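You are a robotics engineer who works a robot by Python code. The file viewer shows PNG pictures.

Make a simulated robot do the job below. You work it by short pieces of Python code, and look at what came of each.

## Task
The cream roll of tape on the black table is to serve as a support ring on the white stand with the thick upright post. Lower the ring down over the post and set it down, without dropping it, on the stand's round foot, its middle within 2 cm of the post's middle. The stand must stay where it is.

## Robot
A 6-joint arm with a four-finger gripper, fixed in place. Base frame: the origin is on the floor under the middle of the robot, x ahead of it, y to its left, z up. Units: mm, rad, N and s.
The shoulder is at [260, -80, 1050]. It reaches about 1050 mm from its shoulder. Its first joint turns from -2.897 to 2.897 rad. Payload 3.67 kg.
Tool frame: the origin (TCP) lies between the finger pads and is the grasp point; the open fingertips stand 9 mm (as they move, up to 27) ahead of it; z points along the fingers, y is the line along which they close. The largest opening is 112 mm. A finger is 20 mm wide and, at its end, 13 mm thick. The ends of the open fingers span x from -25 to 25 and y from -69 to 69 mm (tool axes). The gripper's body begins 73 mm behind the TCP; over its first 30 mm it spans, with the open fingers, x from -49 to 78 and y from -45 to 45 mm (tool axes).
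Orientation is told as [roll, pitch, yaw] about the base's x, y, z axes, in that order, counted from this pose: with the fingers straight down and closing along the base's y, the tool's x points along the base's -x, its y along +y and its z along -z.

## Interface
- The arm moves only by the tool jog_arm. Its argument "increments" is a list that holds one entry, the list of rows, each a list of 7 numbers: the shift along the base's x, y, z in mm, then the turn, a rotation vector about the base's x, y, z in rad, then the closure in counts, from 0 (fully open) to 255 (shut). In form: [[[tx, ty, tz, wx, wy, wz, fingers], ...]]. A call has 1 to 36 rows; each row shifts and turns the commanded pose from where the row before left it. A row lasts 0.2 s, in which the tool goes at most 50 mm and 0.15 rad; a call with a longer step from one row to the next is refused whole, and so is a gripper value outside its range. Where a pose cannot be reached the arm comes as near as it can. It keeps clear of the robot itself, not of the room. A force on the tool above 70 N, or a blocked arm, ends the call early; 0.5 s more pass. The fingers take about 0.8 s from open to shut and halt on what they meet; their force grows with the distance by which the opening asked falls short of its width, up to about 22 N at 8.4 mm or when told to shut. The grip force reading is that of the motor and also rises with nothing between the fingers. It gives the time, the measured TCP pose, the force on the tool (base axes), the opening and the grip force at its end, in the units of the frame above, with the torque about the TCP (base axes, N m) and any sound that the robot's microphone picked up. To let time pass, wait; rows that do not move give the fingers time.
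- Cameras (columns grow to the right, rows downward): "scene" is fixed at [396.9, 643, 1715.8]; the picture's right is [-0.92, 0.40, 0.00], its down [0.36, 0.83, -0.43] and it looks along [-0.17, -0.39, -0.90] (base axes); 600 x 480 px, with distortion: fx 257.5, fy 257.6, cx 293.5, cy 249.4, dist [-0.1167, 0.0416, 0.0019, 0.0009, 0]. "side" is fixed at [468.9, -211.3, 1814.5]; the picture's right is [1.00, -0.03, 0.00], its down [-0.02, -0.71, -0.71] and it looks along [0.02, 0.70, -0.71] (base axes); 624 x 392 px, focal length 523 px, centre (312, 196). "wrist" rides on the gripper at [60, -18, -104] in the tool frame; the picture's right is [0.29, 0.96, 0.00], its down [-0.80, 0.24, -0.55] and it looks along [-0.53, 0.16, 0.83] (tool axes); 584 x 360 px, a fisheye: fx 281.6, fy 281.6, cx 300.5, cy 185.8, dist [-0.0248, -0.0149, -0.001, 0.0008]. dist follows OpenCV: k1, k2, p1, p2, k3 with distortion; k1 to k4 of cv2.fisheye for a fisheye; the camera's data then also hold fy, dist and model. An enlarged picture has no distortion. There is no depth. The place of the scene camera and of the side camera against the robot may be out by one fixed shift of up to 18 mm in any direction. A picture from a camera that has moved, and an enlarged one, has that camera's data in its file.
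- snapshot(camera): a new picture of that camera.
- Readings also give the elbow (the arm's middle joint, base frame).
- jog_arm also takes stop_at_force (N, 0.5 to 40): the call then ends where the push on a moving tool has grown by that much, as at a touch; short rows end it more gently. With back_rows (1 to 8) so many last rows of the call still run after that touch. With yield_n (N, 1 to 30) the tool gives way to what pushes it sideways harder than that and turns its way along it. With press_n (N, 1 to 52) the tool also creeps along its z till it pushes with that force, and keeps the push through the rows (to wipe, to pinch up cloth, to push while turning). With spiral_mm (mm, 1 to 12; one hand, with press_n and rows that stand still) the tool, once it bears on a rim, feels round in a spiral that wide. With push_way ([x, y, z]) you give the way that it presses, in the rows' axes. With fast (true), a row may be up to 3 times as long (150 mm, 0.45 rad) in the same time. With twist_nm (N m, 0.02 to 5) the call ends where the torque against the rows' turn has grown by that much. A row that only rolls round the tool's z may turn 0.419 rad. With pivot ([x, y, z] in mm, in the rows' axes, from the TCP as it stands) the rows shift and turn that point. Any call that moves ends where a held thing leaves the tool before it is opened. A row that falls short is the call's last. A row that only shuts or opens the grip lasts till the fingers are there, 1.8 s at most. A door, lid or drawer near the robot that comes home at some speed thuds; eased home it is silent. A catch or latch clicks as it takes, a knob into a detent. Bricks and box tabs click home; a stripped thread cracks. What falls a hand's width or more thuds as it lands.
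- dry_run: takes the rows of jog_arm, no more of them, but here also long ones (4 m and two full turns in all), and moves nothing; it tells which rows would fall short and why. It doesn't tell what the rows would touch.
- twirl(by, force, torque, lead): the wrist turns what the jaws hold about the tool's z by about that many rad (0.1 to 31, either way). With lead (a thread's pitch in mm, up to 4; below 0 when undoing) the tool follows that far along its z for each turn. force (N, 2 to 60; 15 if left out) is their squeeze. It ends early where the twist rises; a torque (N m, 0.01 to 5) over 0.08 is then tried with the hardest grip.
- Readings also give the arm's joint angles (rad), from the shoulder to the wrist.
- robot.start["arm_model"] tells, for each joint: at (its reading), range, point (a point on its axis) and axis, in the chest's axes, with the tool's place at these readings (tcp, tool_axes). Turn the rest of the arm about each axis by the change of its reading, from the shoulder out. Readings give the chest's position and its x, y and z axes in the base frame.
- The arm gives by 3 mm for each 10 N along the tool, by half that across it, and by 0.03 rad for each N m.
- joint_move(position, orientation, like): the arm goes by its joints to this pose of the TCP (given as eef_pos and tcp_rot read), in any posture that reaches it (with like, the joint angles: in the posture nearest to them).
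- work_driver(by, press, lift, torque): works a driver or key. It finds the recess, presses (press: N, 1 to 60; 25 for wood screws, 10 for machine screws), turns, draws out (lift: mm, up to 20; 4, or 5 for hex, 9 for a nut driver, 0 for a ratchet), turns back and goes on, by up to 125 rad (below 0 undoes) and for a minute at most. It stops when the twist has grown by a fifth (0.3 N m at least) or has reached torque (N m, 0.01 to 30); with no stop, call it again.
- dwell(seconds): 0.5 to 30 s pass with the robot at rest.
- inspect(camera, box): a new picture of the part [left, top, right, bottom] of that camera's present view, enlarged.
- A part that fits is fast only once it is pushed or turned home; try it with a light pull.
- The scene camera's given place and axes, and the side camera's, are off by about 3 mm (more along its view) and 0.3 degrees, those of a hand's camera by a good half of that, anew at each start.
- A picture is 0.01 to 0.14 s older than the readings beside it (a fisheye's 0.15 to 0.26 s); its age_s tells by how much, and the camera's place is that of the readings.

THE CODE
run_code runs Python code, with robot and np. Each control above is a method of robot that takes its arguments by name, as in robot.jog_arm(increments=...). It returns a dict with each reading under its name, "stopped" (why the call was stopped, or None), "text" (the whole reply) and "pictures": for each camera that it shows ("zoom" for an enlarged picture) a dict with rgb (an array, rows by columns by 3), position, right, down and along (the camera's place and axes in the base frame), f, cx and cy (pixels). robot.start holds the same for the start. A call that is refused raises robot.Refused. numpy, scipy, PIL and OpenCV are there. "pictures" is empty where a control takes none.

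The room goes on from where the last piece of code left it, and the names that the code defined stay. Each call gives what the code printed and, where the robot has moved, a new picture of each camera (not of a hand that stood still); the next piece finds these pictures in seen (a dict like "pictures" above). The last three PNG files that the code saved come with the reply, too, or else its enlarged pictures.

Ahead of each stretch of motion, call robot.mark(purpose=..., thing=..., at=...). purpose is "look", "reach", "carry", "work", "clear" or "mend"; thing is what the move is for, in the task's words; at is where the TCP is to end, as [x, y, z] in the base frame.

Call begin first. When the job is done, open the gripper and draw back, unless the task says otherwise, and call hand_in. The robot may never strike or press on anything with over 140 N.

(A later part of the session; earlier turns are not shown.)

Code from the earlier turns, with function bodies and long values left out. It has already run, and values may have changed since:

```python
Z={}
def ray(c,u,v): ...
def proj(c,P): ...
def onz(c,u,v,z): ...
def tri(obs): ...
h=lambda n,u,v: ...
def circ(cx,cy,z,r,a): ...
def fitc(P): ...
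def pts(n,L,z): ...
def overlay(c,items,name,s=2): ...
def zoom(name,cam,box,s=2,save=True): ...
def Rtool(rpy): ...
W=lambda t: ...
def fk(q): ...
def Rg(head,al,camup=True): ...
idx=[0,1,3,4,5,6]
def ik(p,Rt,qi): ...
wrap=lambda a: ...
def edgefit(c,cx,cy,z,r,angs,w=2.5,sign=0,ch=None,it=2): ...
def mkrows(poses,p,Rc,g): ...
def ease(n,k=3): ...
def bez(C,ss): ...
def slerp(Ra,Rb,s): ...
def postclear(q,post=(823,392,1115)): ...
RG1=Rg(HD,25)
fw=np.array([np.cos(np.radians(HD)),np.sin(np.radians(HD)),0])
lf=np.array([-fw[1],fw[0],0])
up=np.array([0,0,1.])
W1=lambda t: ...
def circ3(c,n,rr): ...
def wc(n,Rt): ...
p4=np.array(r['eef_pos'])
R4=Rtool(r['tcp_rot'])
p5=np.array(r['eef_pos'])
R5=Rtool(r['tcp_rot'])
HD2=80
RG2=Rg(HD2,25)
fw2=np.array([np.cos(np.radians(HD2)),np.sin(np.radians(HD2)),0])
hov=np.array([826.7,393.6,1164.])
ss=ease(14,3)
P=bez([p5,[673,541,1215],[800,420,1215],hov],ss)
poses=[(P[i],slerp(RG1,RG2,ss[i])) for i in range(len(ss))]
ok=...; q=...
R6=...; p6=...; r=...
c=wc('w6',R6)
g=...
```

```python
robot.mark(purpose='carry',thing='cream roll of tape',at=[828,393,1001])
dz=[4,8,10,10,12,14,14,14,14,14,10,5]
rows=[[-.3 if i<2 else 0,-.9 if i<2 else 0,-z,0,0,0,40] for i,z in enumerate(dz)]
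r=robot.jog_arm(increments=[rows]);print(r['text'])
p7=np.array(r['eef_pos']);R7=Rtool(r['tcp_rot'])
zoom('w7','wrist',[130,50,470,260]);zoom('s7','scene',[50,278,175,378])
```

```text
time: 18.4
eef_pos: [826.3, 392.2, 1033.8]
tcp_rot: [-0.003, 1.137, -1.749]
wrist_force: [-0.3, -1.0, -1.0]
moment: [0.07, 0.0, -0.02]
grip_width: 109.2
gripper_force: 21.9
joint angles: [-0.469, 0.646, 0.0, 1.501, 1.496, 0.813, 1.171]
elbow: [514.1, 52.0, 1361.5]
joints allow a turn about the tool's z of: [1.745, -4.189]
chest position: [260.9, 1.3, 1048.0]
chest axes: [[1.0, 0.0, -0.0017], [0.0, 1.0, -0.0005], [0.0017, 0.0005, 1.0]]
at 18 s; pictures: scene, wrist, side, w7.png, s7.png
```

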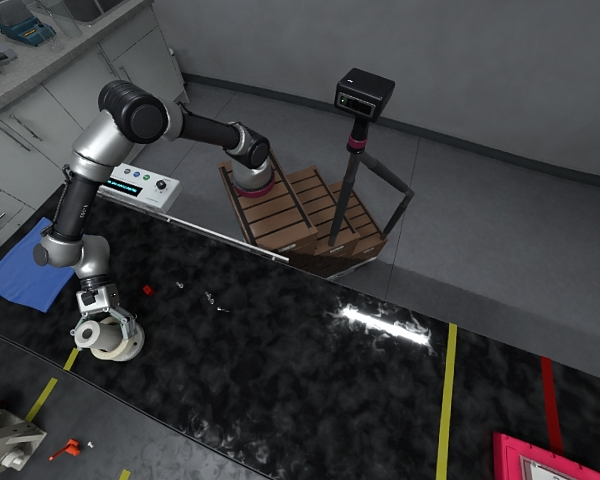

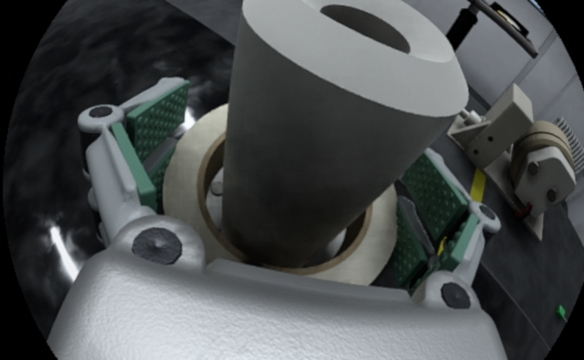

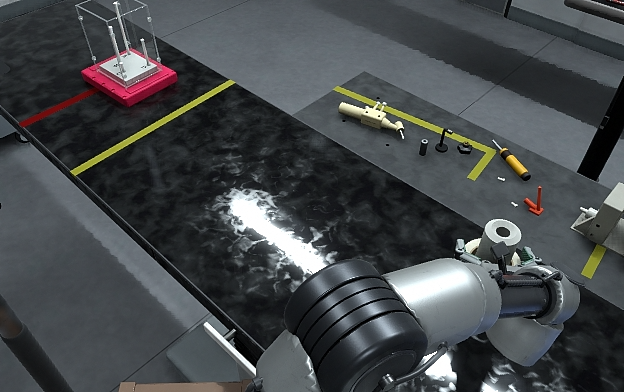

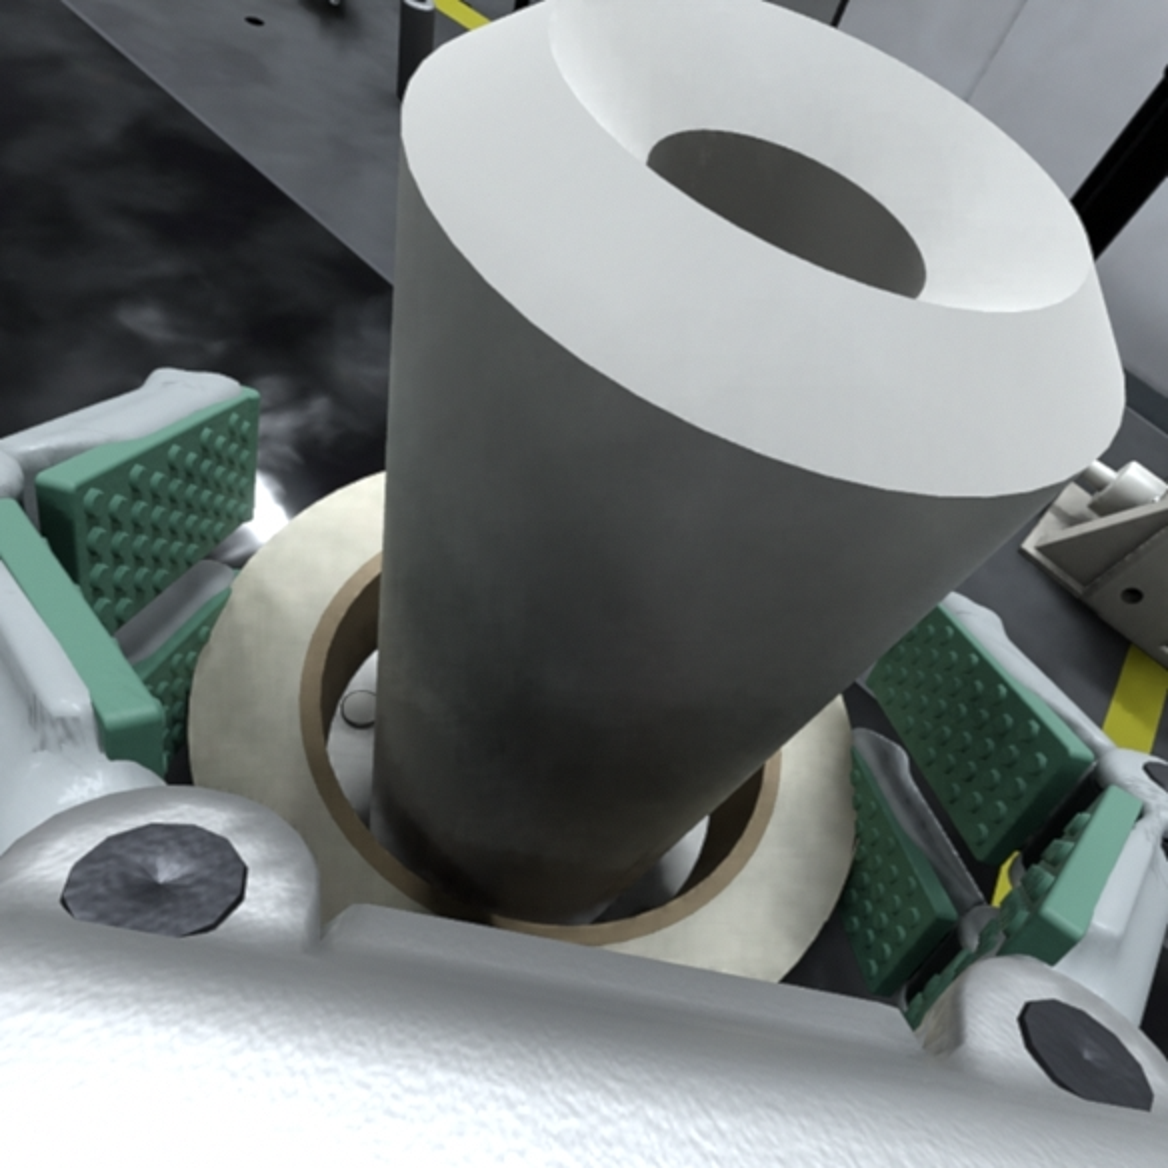

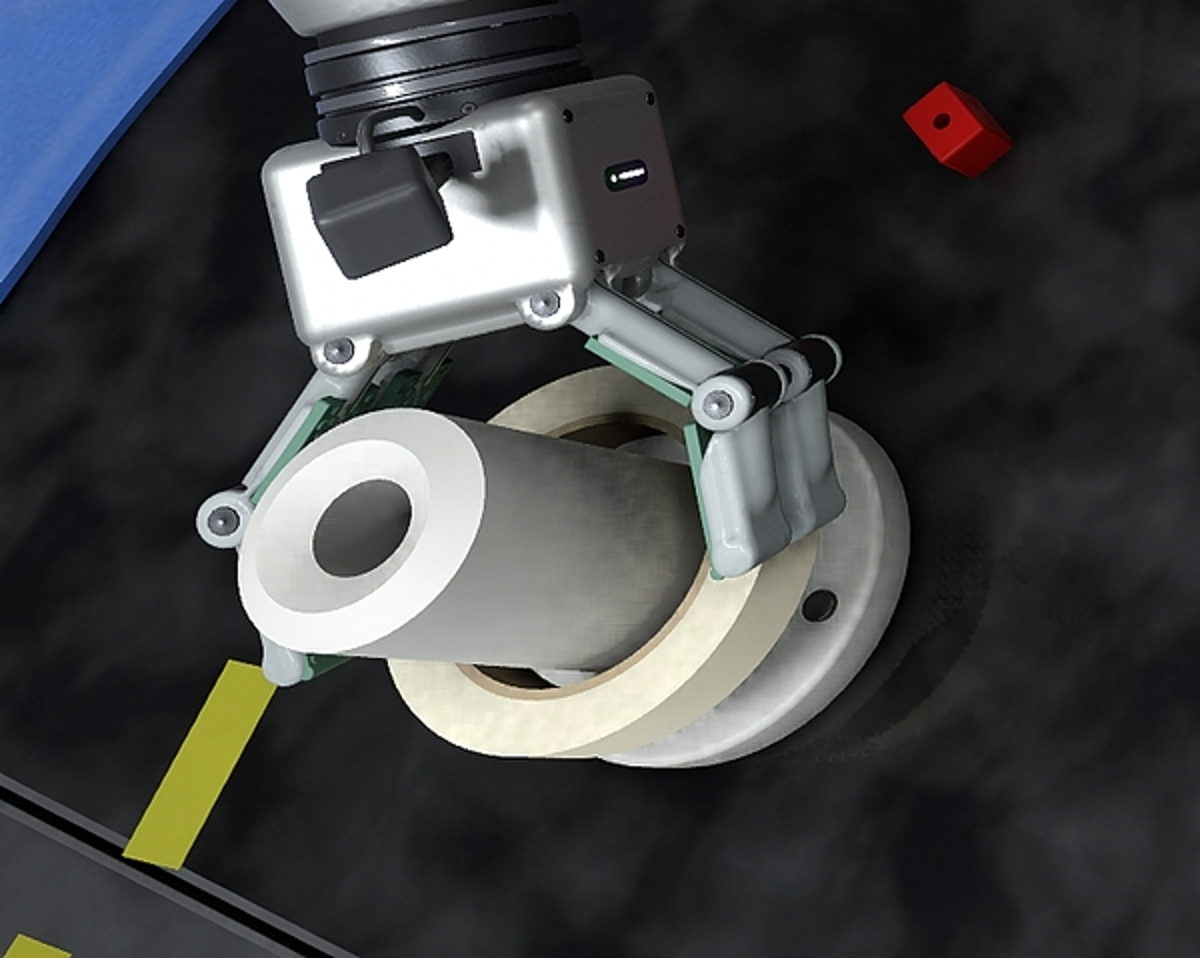

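```python
print('post now',edgefit(Z['s7'],822.4,386.3,1113.5,12.3,np.arange(0,360,6),w=2,sign=1)[0])
dz=[5,5,5,5,4,3,2,1.5,1.5,1.5,1.5,1.5,1.5]
rows=[[.4 if i<4 else 0,0,-z,0,0,0,40] for i,z in enumerate(dz)]
robot.mark(purpose='carry',thing='cream roll of tape',at=[828,392,1001])
r=robot.jog_arm(increments=[rows],stop_at_force=3);print(r['text'])
p8=np.array(r['eef_pos']);R8=Rtool(r['tcp_rot'])
zoom('w8','wrist',[130,50,470,260]);zoom('s8','scene',[50,278,175,378])
print('post now',edgefit(Z['s8'],822.4,386.3,1113.5,12.3,np.arange(0,360,6),w=2,sign=1)[0])
```

```text
post now [822.517 386.194  12.365   0.042  60.   ]
time: 21.3
eef_pos: [827.6, 392.6, 1000.6]
tcp_rot: [0.001, 1.135, -1.747]
wrist_force: [1.0, 0.2, -1.4]
moment: [0.02, 0.01, 0.0]
grip_width: 109.2
gripper_force: 21.7
joint angles: [-0.463, 0.698, 0.0, 1.506, 1.545, 0.815, 1.093]
elbow: [529.4, 55.4, 1349.4]
joints allow a turn about the tool's z of: [1.92, -4.014]
chest position: [260.9, 1.3, 1048.0]
chest axes: [[1.0, 0.0, -0.0017], [0.0, 1.0, -0.0005], [0.0017, 0.0005, 1.0]]
stopped in row 12: the force on the tool changed by as much as was asked; the commanded pose now lies on the row's line, as far along as the tool got
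post now [822.518 386.194  12.365   0.041  60.   ]
at 21 s; pictures: scene, wrist, side, w8.png, s8.png
```

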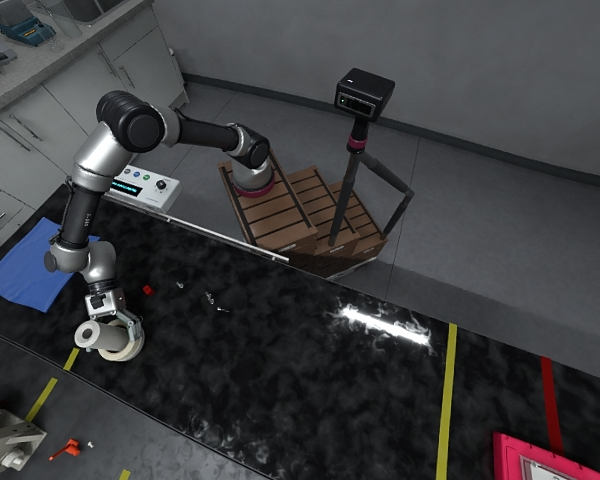

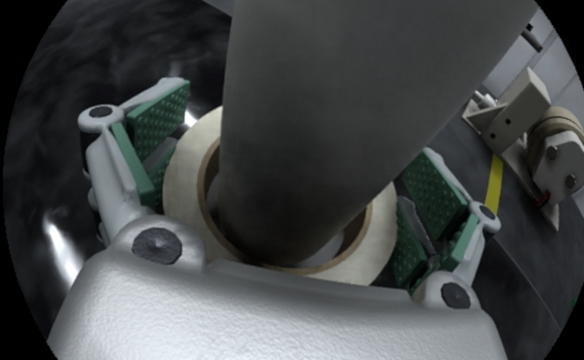

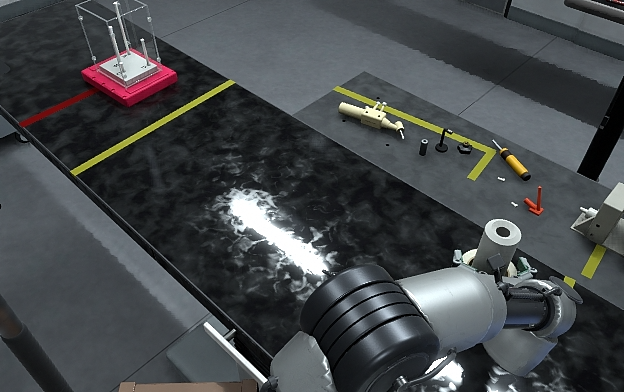

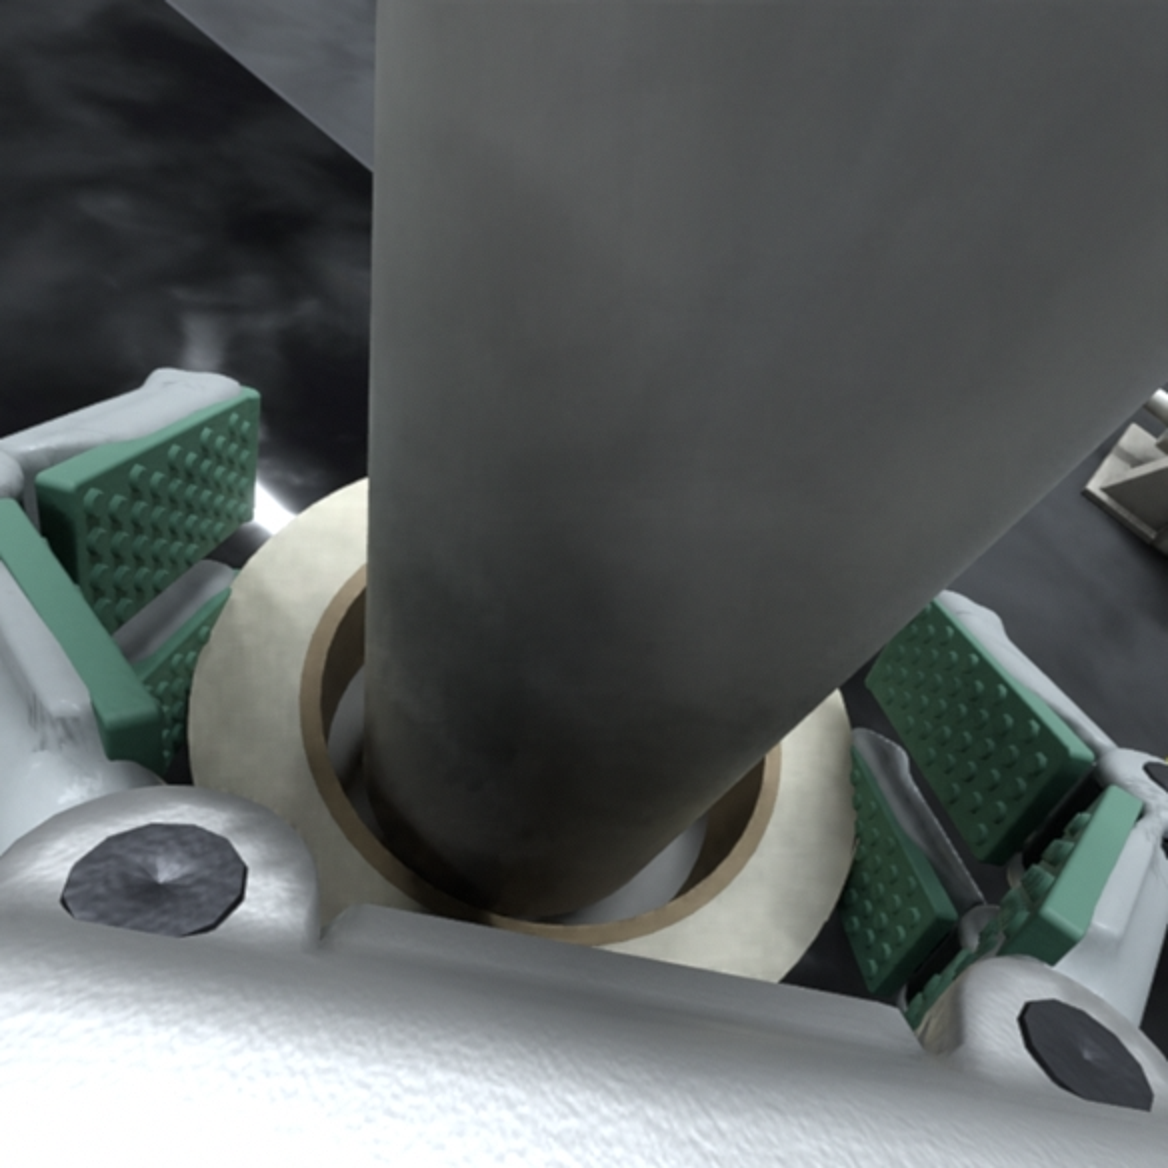

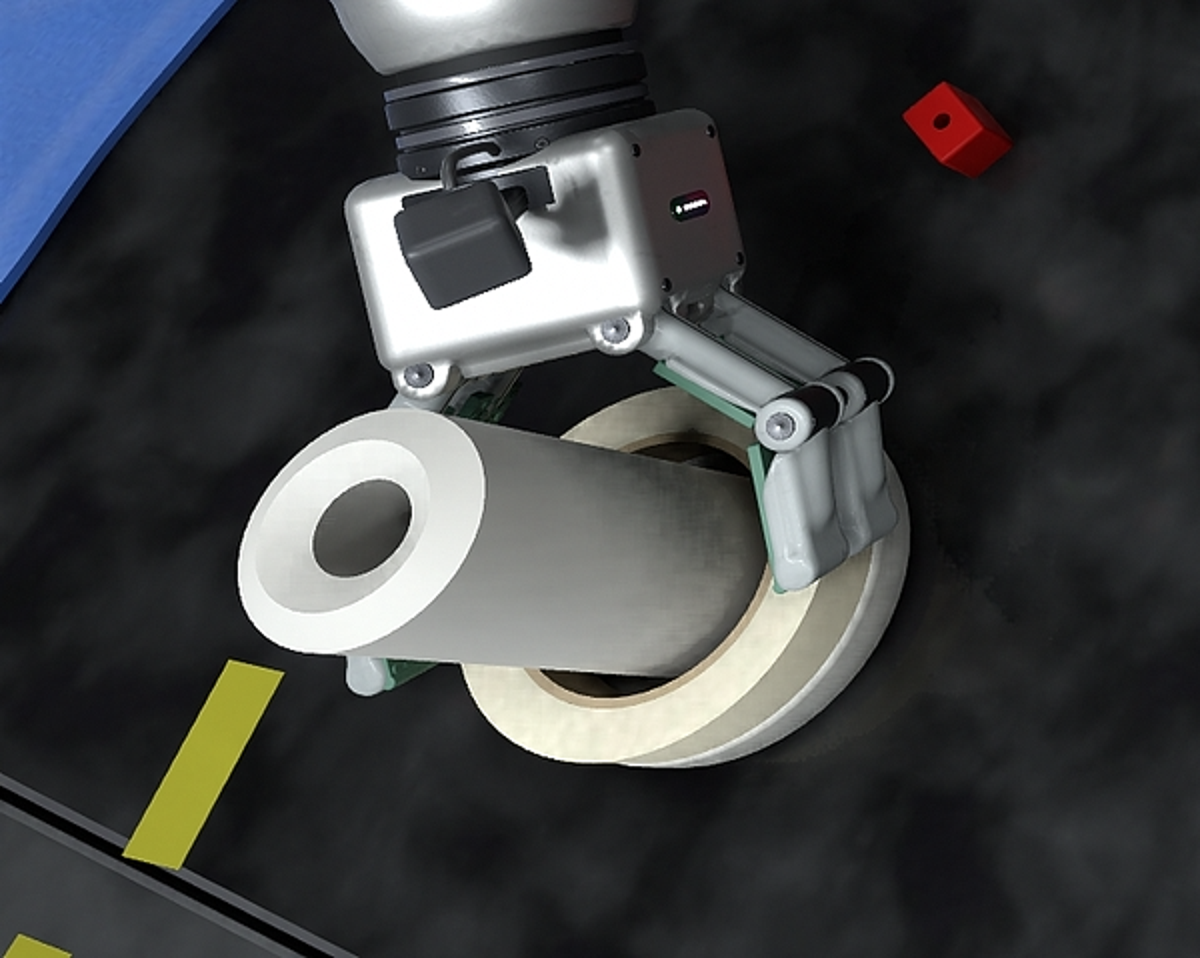

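```python
r=robot.jog_arm(increments=[[[0,0,-.8,0,0,0,40],[0,0,0,0,0,0,40],[0,0,0,0,0,0,40]]]);print(r['text'])
if r['wrist_force'][2]>0.3 or r['mean force'][2]>0.2:
    p9=np.array(r['eef_pos'])
    robot.mark(purpose='clear',thing='cream roll of tape',at=[float(x) for x in (p9-115*fw2+90*up).round()])
    r=robot.jog_arm(increments=[[[0,0,0,0,0,0,0]]]);print(r['text'])
```

```text
time: 22.0
eef_pos: [827.5, 392.3, 1000.0]
tcp_rot: [0.001, 1.135, -1.747]
wrist_force: [0.0, 0.5, 1.4]
mean force: [-0.25, 0.34, 2.49]
moment: [0.08, -0.01, -0.01]
grip_width: 109.2
gripper_force: 22.0
joint angles: [-0.463, 0.698, 0.0, 1.504, 1.543, 0.815, 1.094]
elbow: [533.6, 59.4, 1350.6]
joints allow a turn about the tool's z of: [1.92, -4.014]
chest position: [260.8, 1.2, 1048.0]
chest axes: [[1.0, 0.0, -0.0016], [0.0, 1.0, -0.0005], [0.0016, 0.0005, 1.0]]
time: 22.9
eef_pos: [827.3, 391.9, 1000.3]
tcp_rot: [-0.001, 1.133, -1.752]
wrist_force: [-0.2, 0.3, -0.9]
mean force: [0.22, 0.59, 2.43]
moment: [-0.03, 0.01, 0.02]
grip_width: 112.0
gripper_force: 0.1
joint angles: [-0.463, 0.7, 0.0, 1.506, 1.545, 0.815, 1.091]
elbow: [533.6, 59.4, 1350.6]
joints allow a turn about the tool's z of: [1.92, -4.014]
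chest position: [260.9, 1.2, 1048.0]
chest axes: [[1.0, 0.0, -0.0017], [0.0, 1.0, -0.0005], [0.0017, 0.0005, 1.0]]
at 23 s; pictures: scene, wrist, side
```

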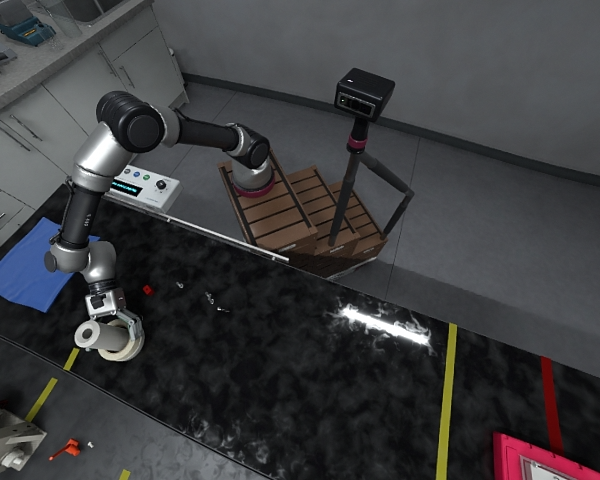

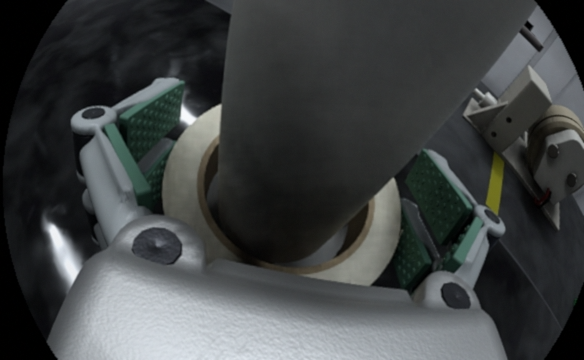

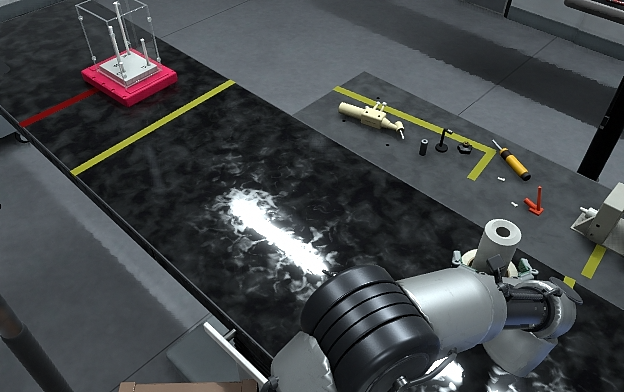

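```python
steps=[(2,.3),(3,.5),(4,.7),(5,1),(8,2),(14,6),(22,15),(24,24),(20,26),(12,20),(5,10)]
rows=[[*map(float,-b*fw2+u*up),0,0,0,0] for b,u in steps]
p9=np.array(r['eef_pos']);end=p9+np.array(rows)[:,:3].sum(0)
t=robot.dry_run(increments=[rows])['text'];print(t)
if 'every row' in t:
    robot.mark(purpose='clear',thing='cream roll of tape',at=[float(x) for x in end.round()])
    r=robot.jog_arm(increments=[rows]);print(r['text'])
    zoom('w10','wrist',[130,50,470,260]);zoom('s10','scene',[60,300,160,380])
    print('post now',edgefit(Z['s10'],822.4,386.3,1113.5,12.3,np.arange(0,360,6),w=2,sign=1)[0])
    for z in (997,998,999): print(z,edgefit(Z['s10'],822.4,386.3,z,56,np.arange(50,290,4),w=4,sign=-1)[0])
```

```text
every row is in reach
time: 26.3
eef_pos: [804.9, 278.1, 1105.2]
tcp_rot: [-0.001, 1.133, -1.752]
wrist_force: [0.0, -0.6, 1.1]
moment: [0.0, -0.02, -0.02]
grip_width: 112.0
gripper_force: 0.1
joint angles: [-0.307, 0.433, 0.0, 1.658, 1.377, 0.956, 1.22]
elbow: [464.0, -16.6, 1419.2]
joints allow a turn about the tool's z of: [1.745, -4.189]
chest position: [260.8, 0.9, 1048.0]
chest axes: [[1.0, 0.0, -0.0016], [0.0, 1.0, -0.0002], [0.0016, 0.0002, 1.0]]
post now [822.527 386.14   12.372   0.034  59.   ]
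997 [824.591 384.196  56.102   0.076  51.   ]
998 [823.991 384.561  56.026   0.073  51.   ]
999 [823.397 384.921  55.947   0.073  51.   ]
at 26 s; pictures: scene, wrist, side, w10.png, s10.png
```

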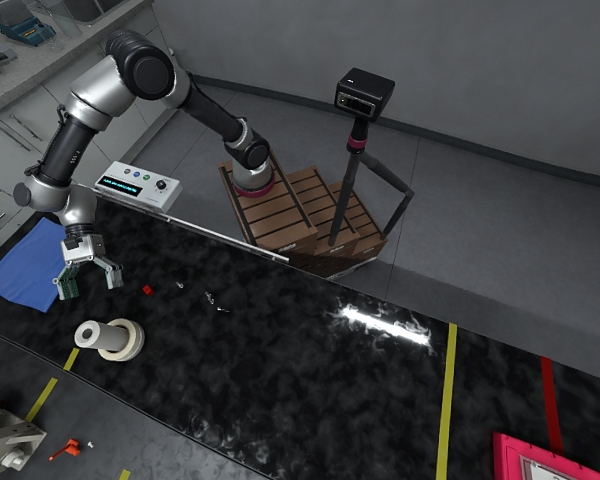

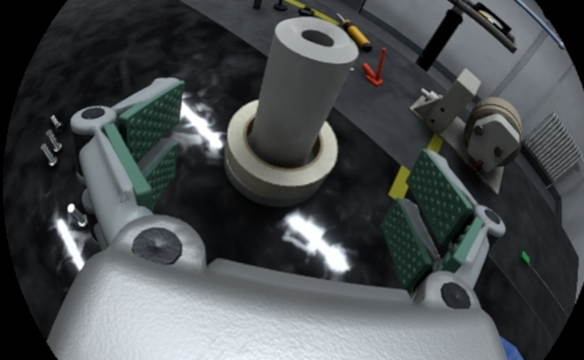

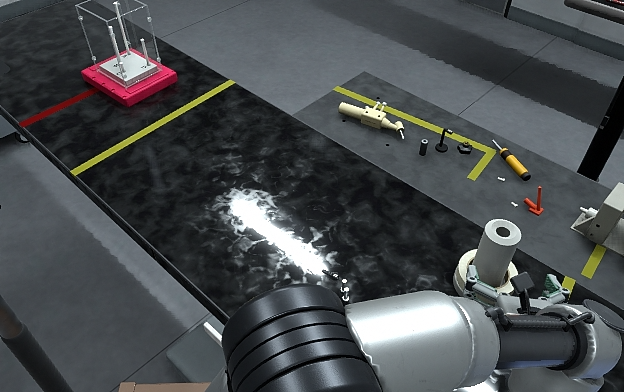

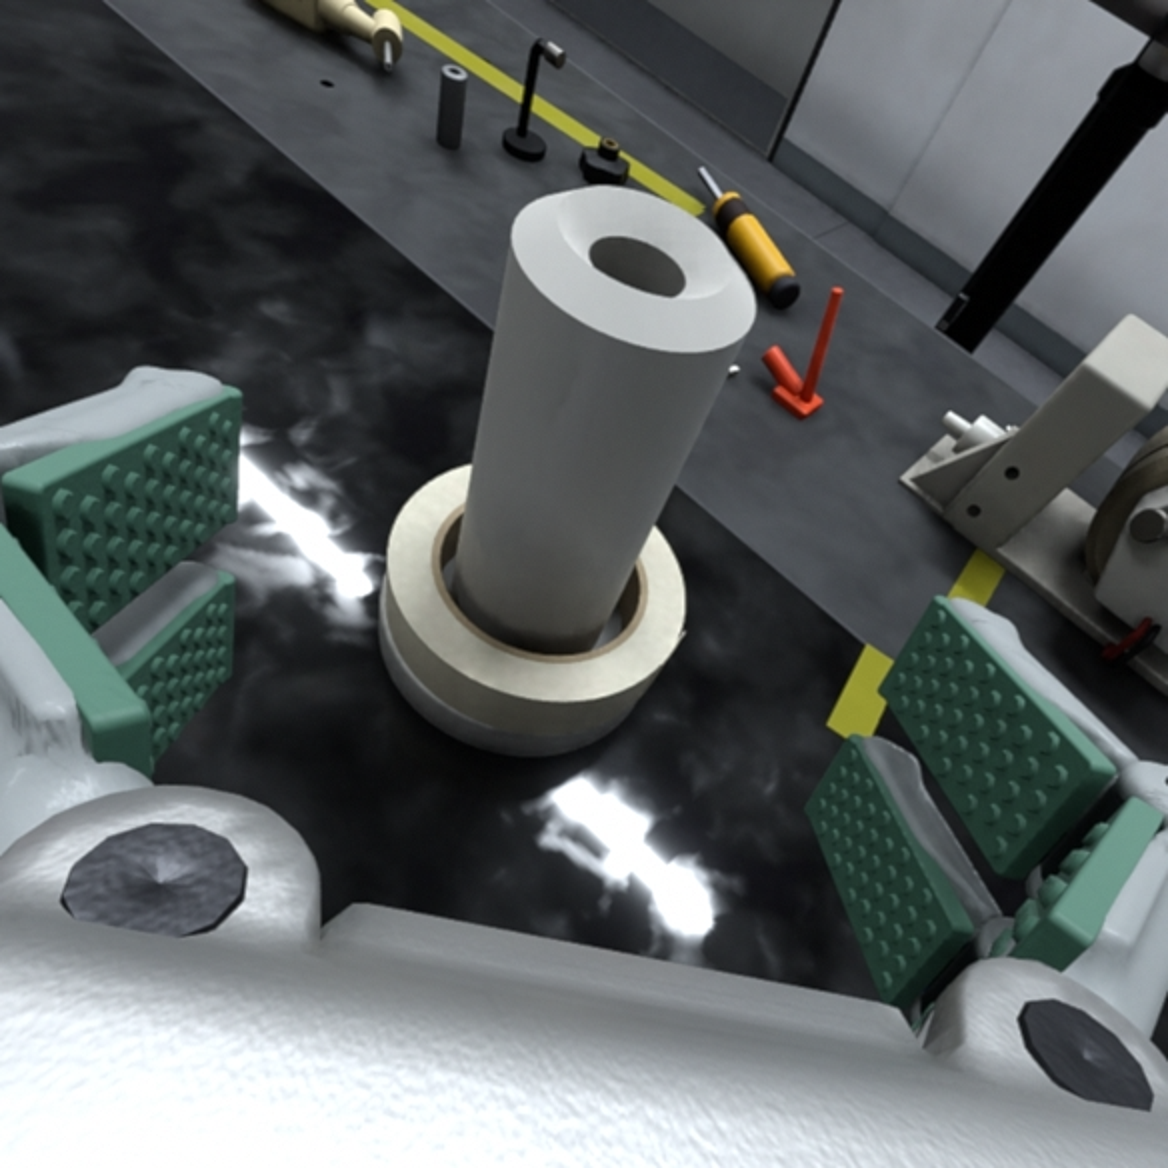

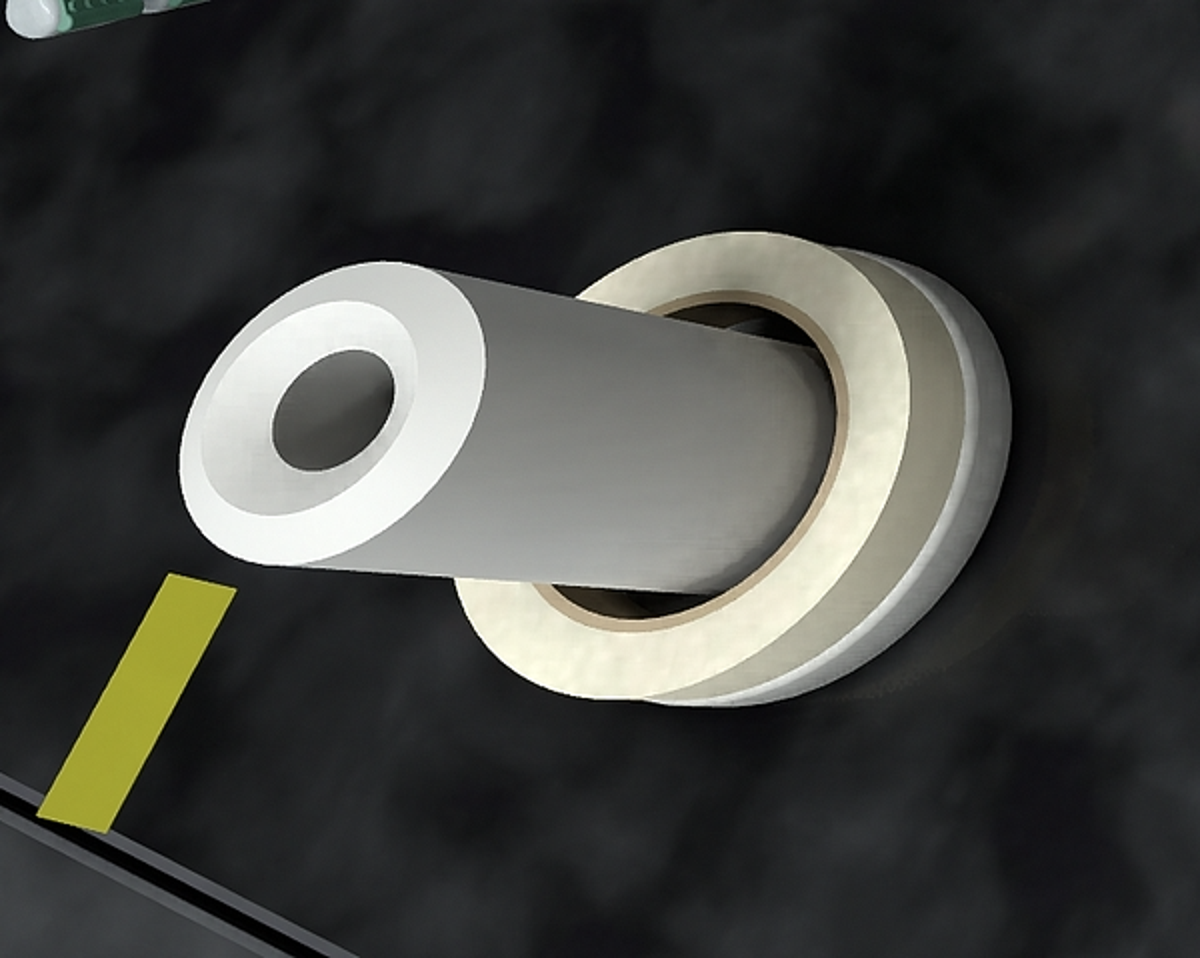

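Request:
hand_in()

```text
Handed in.
```

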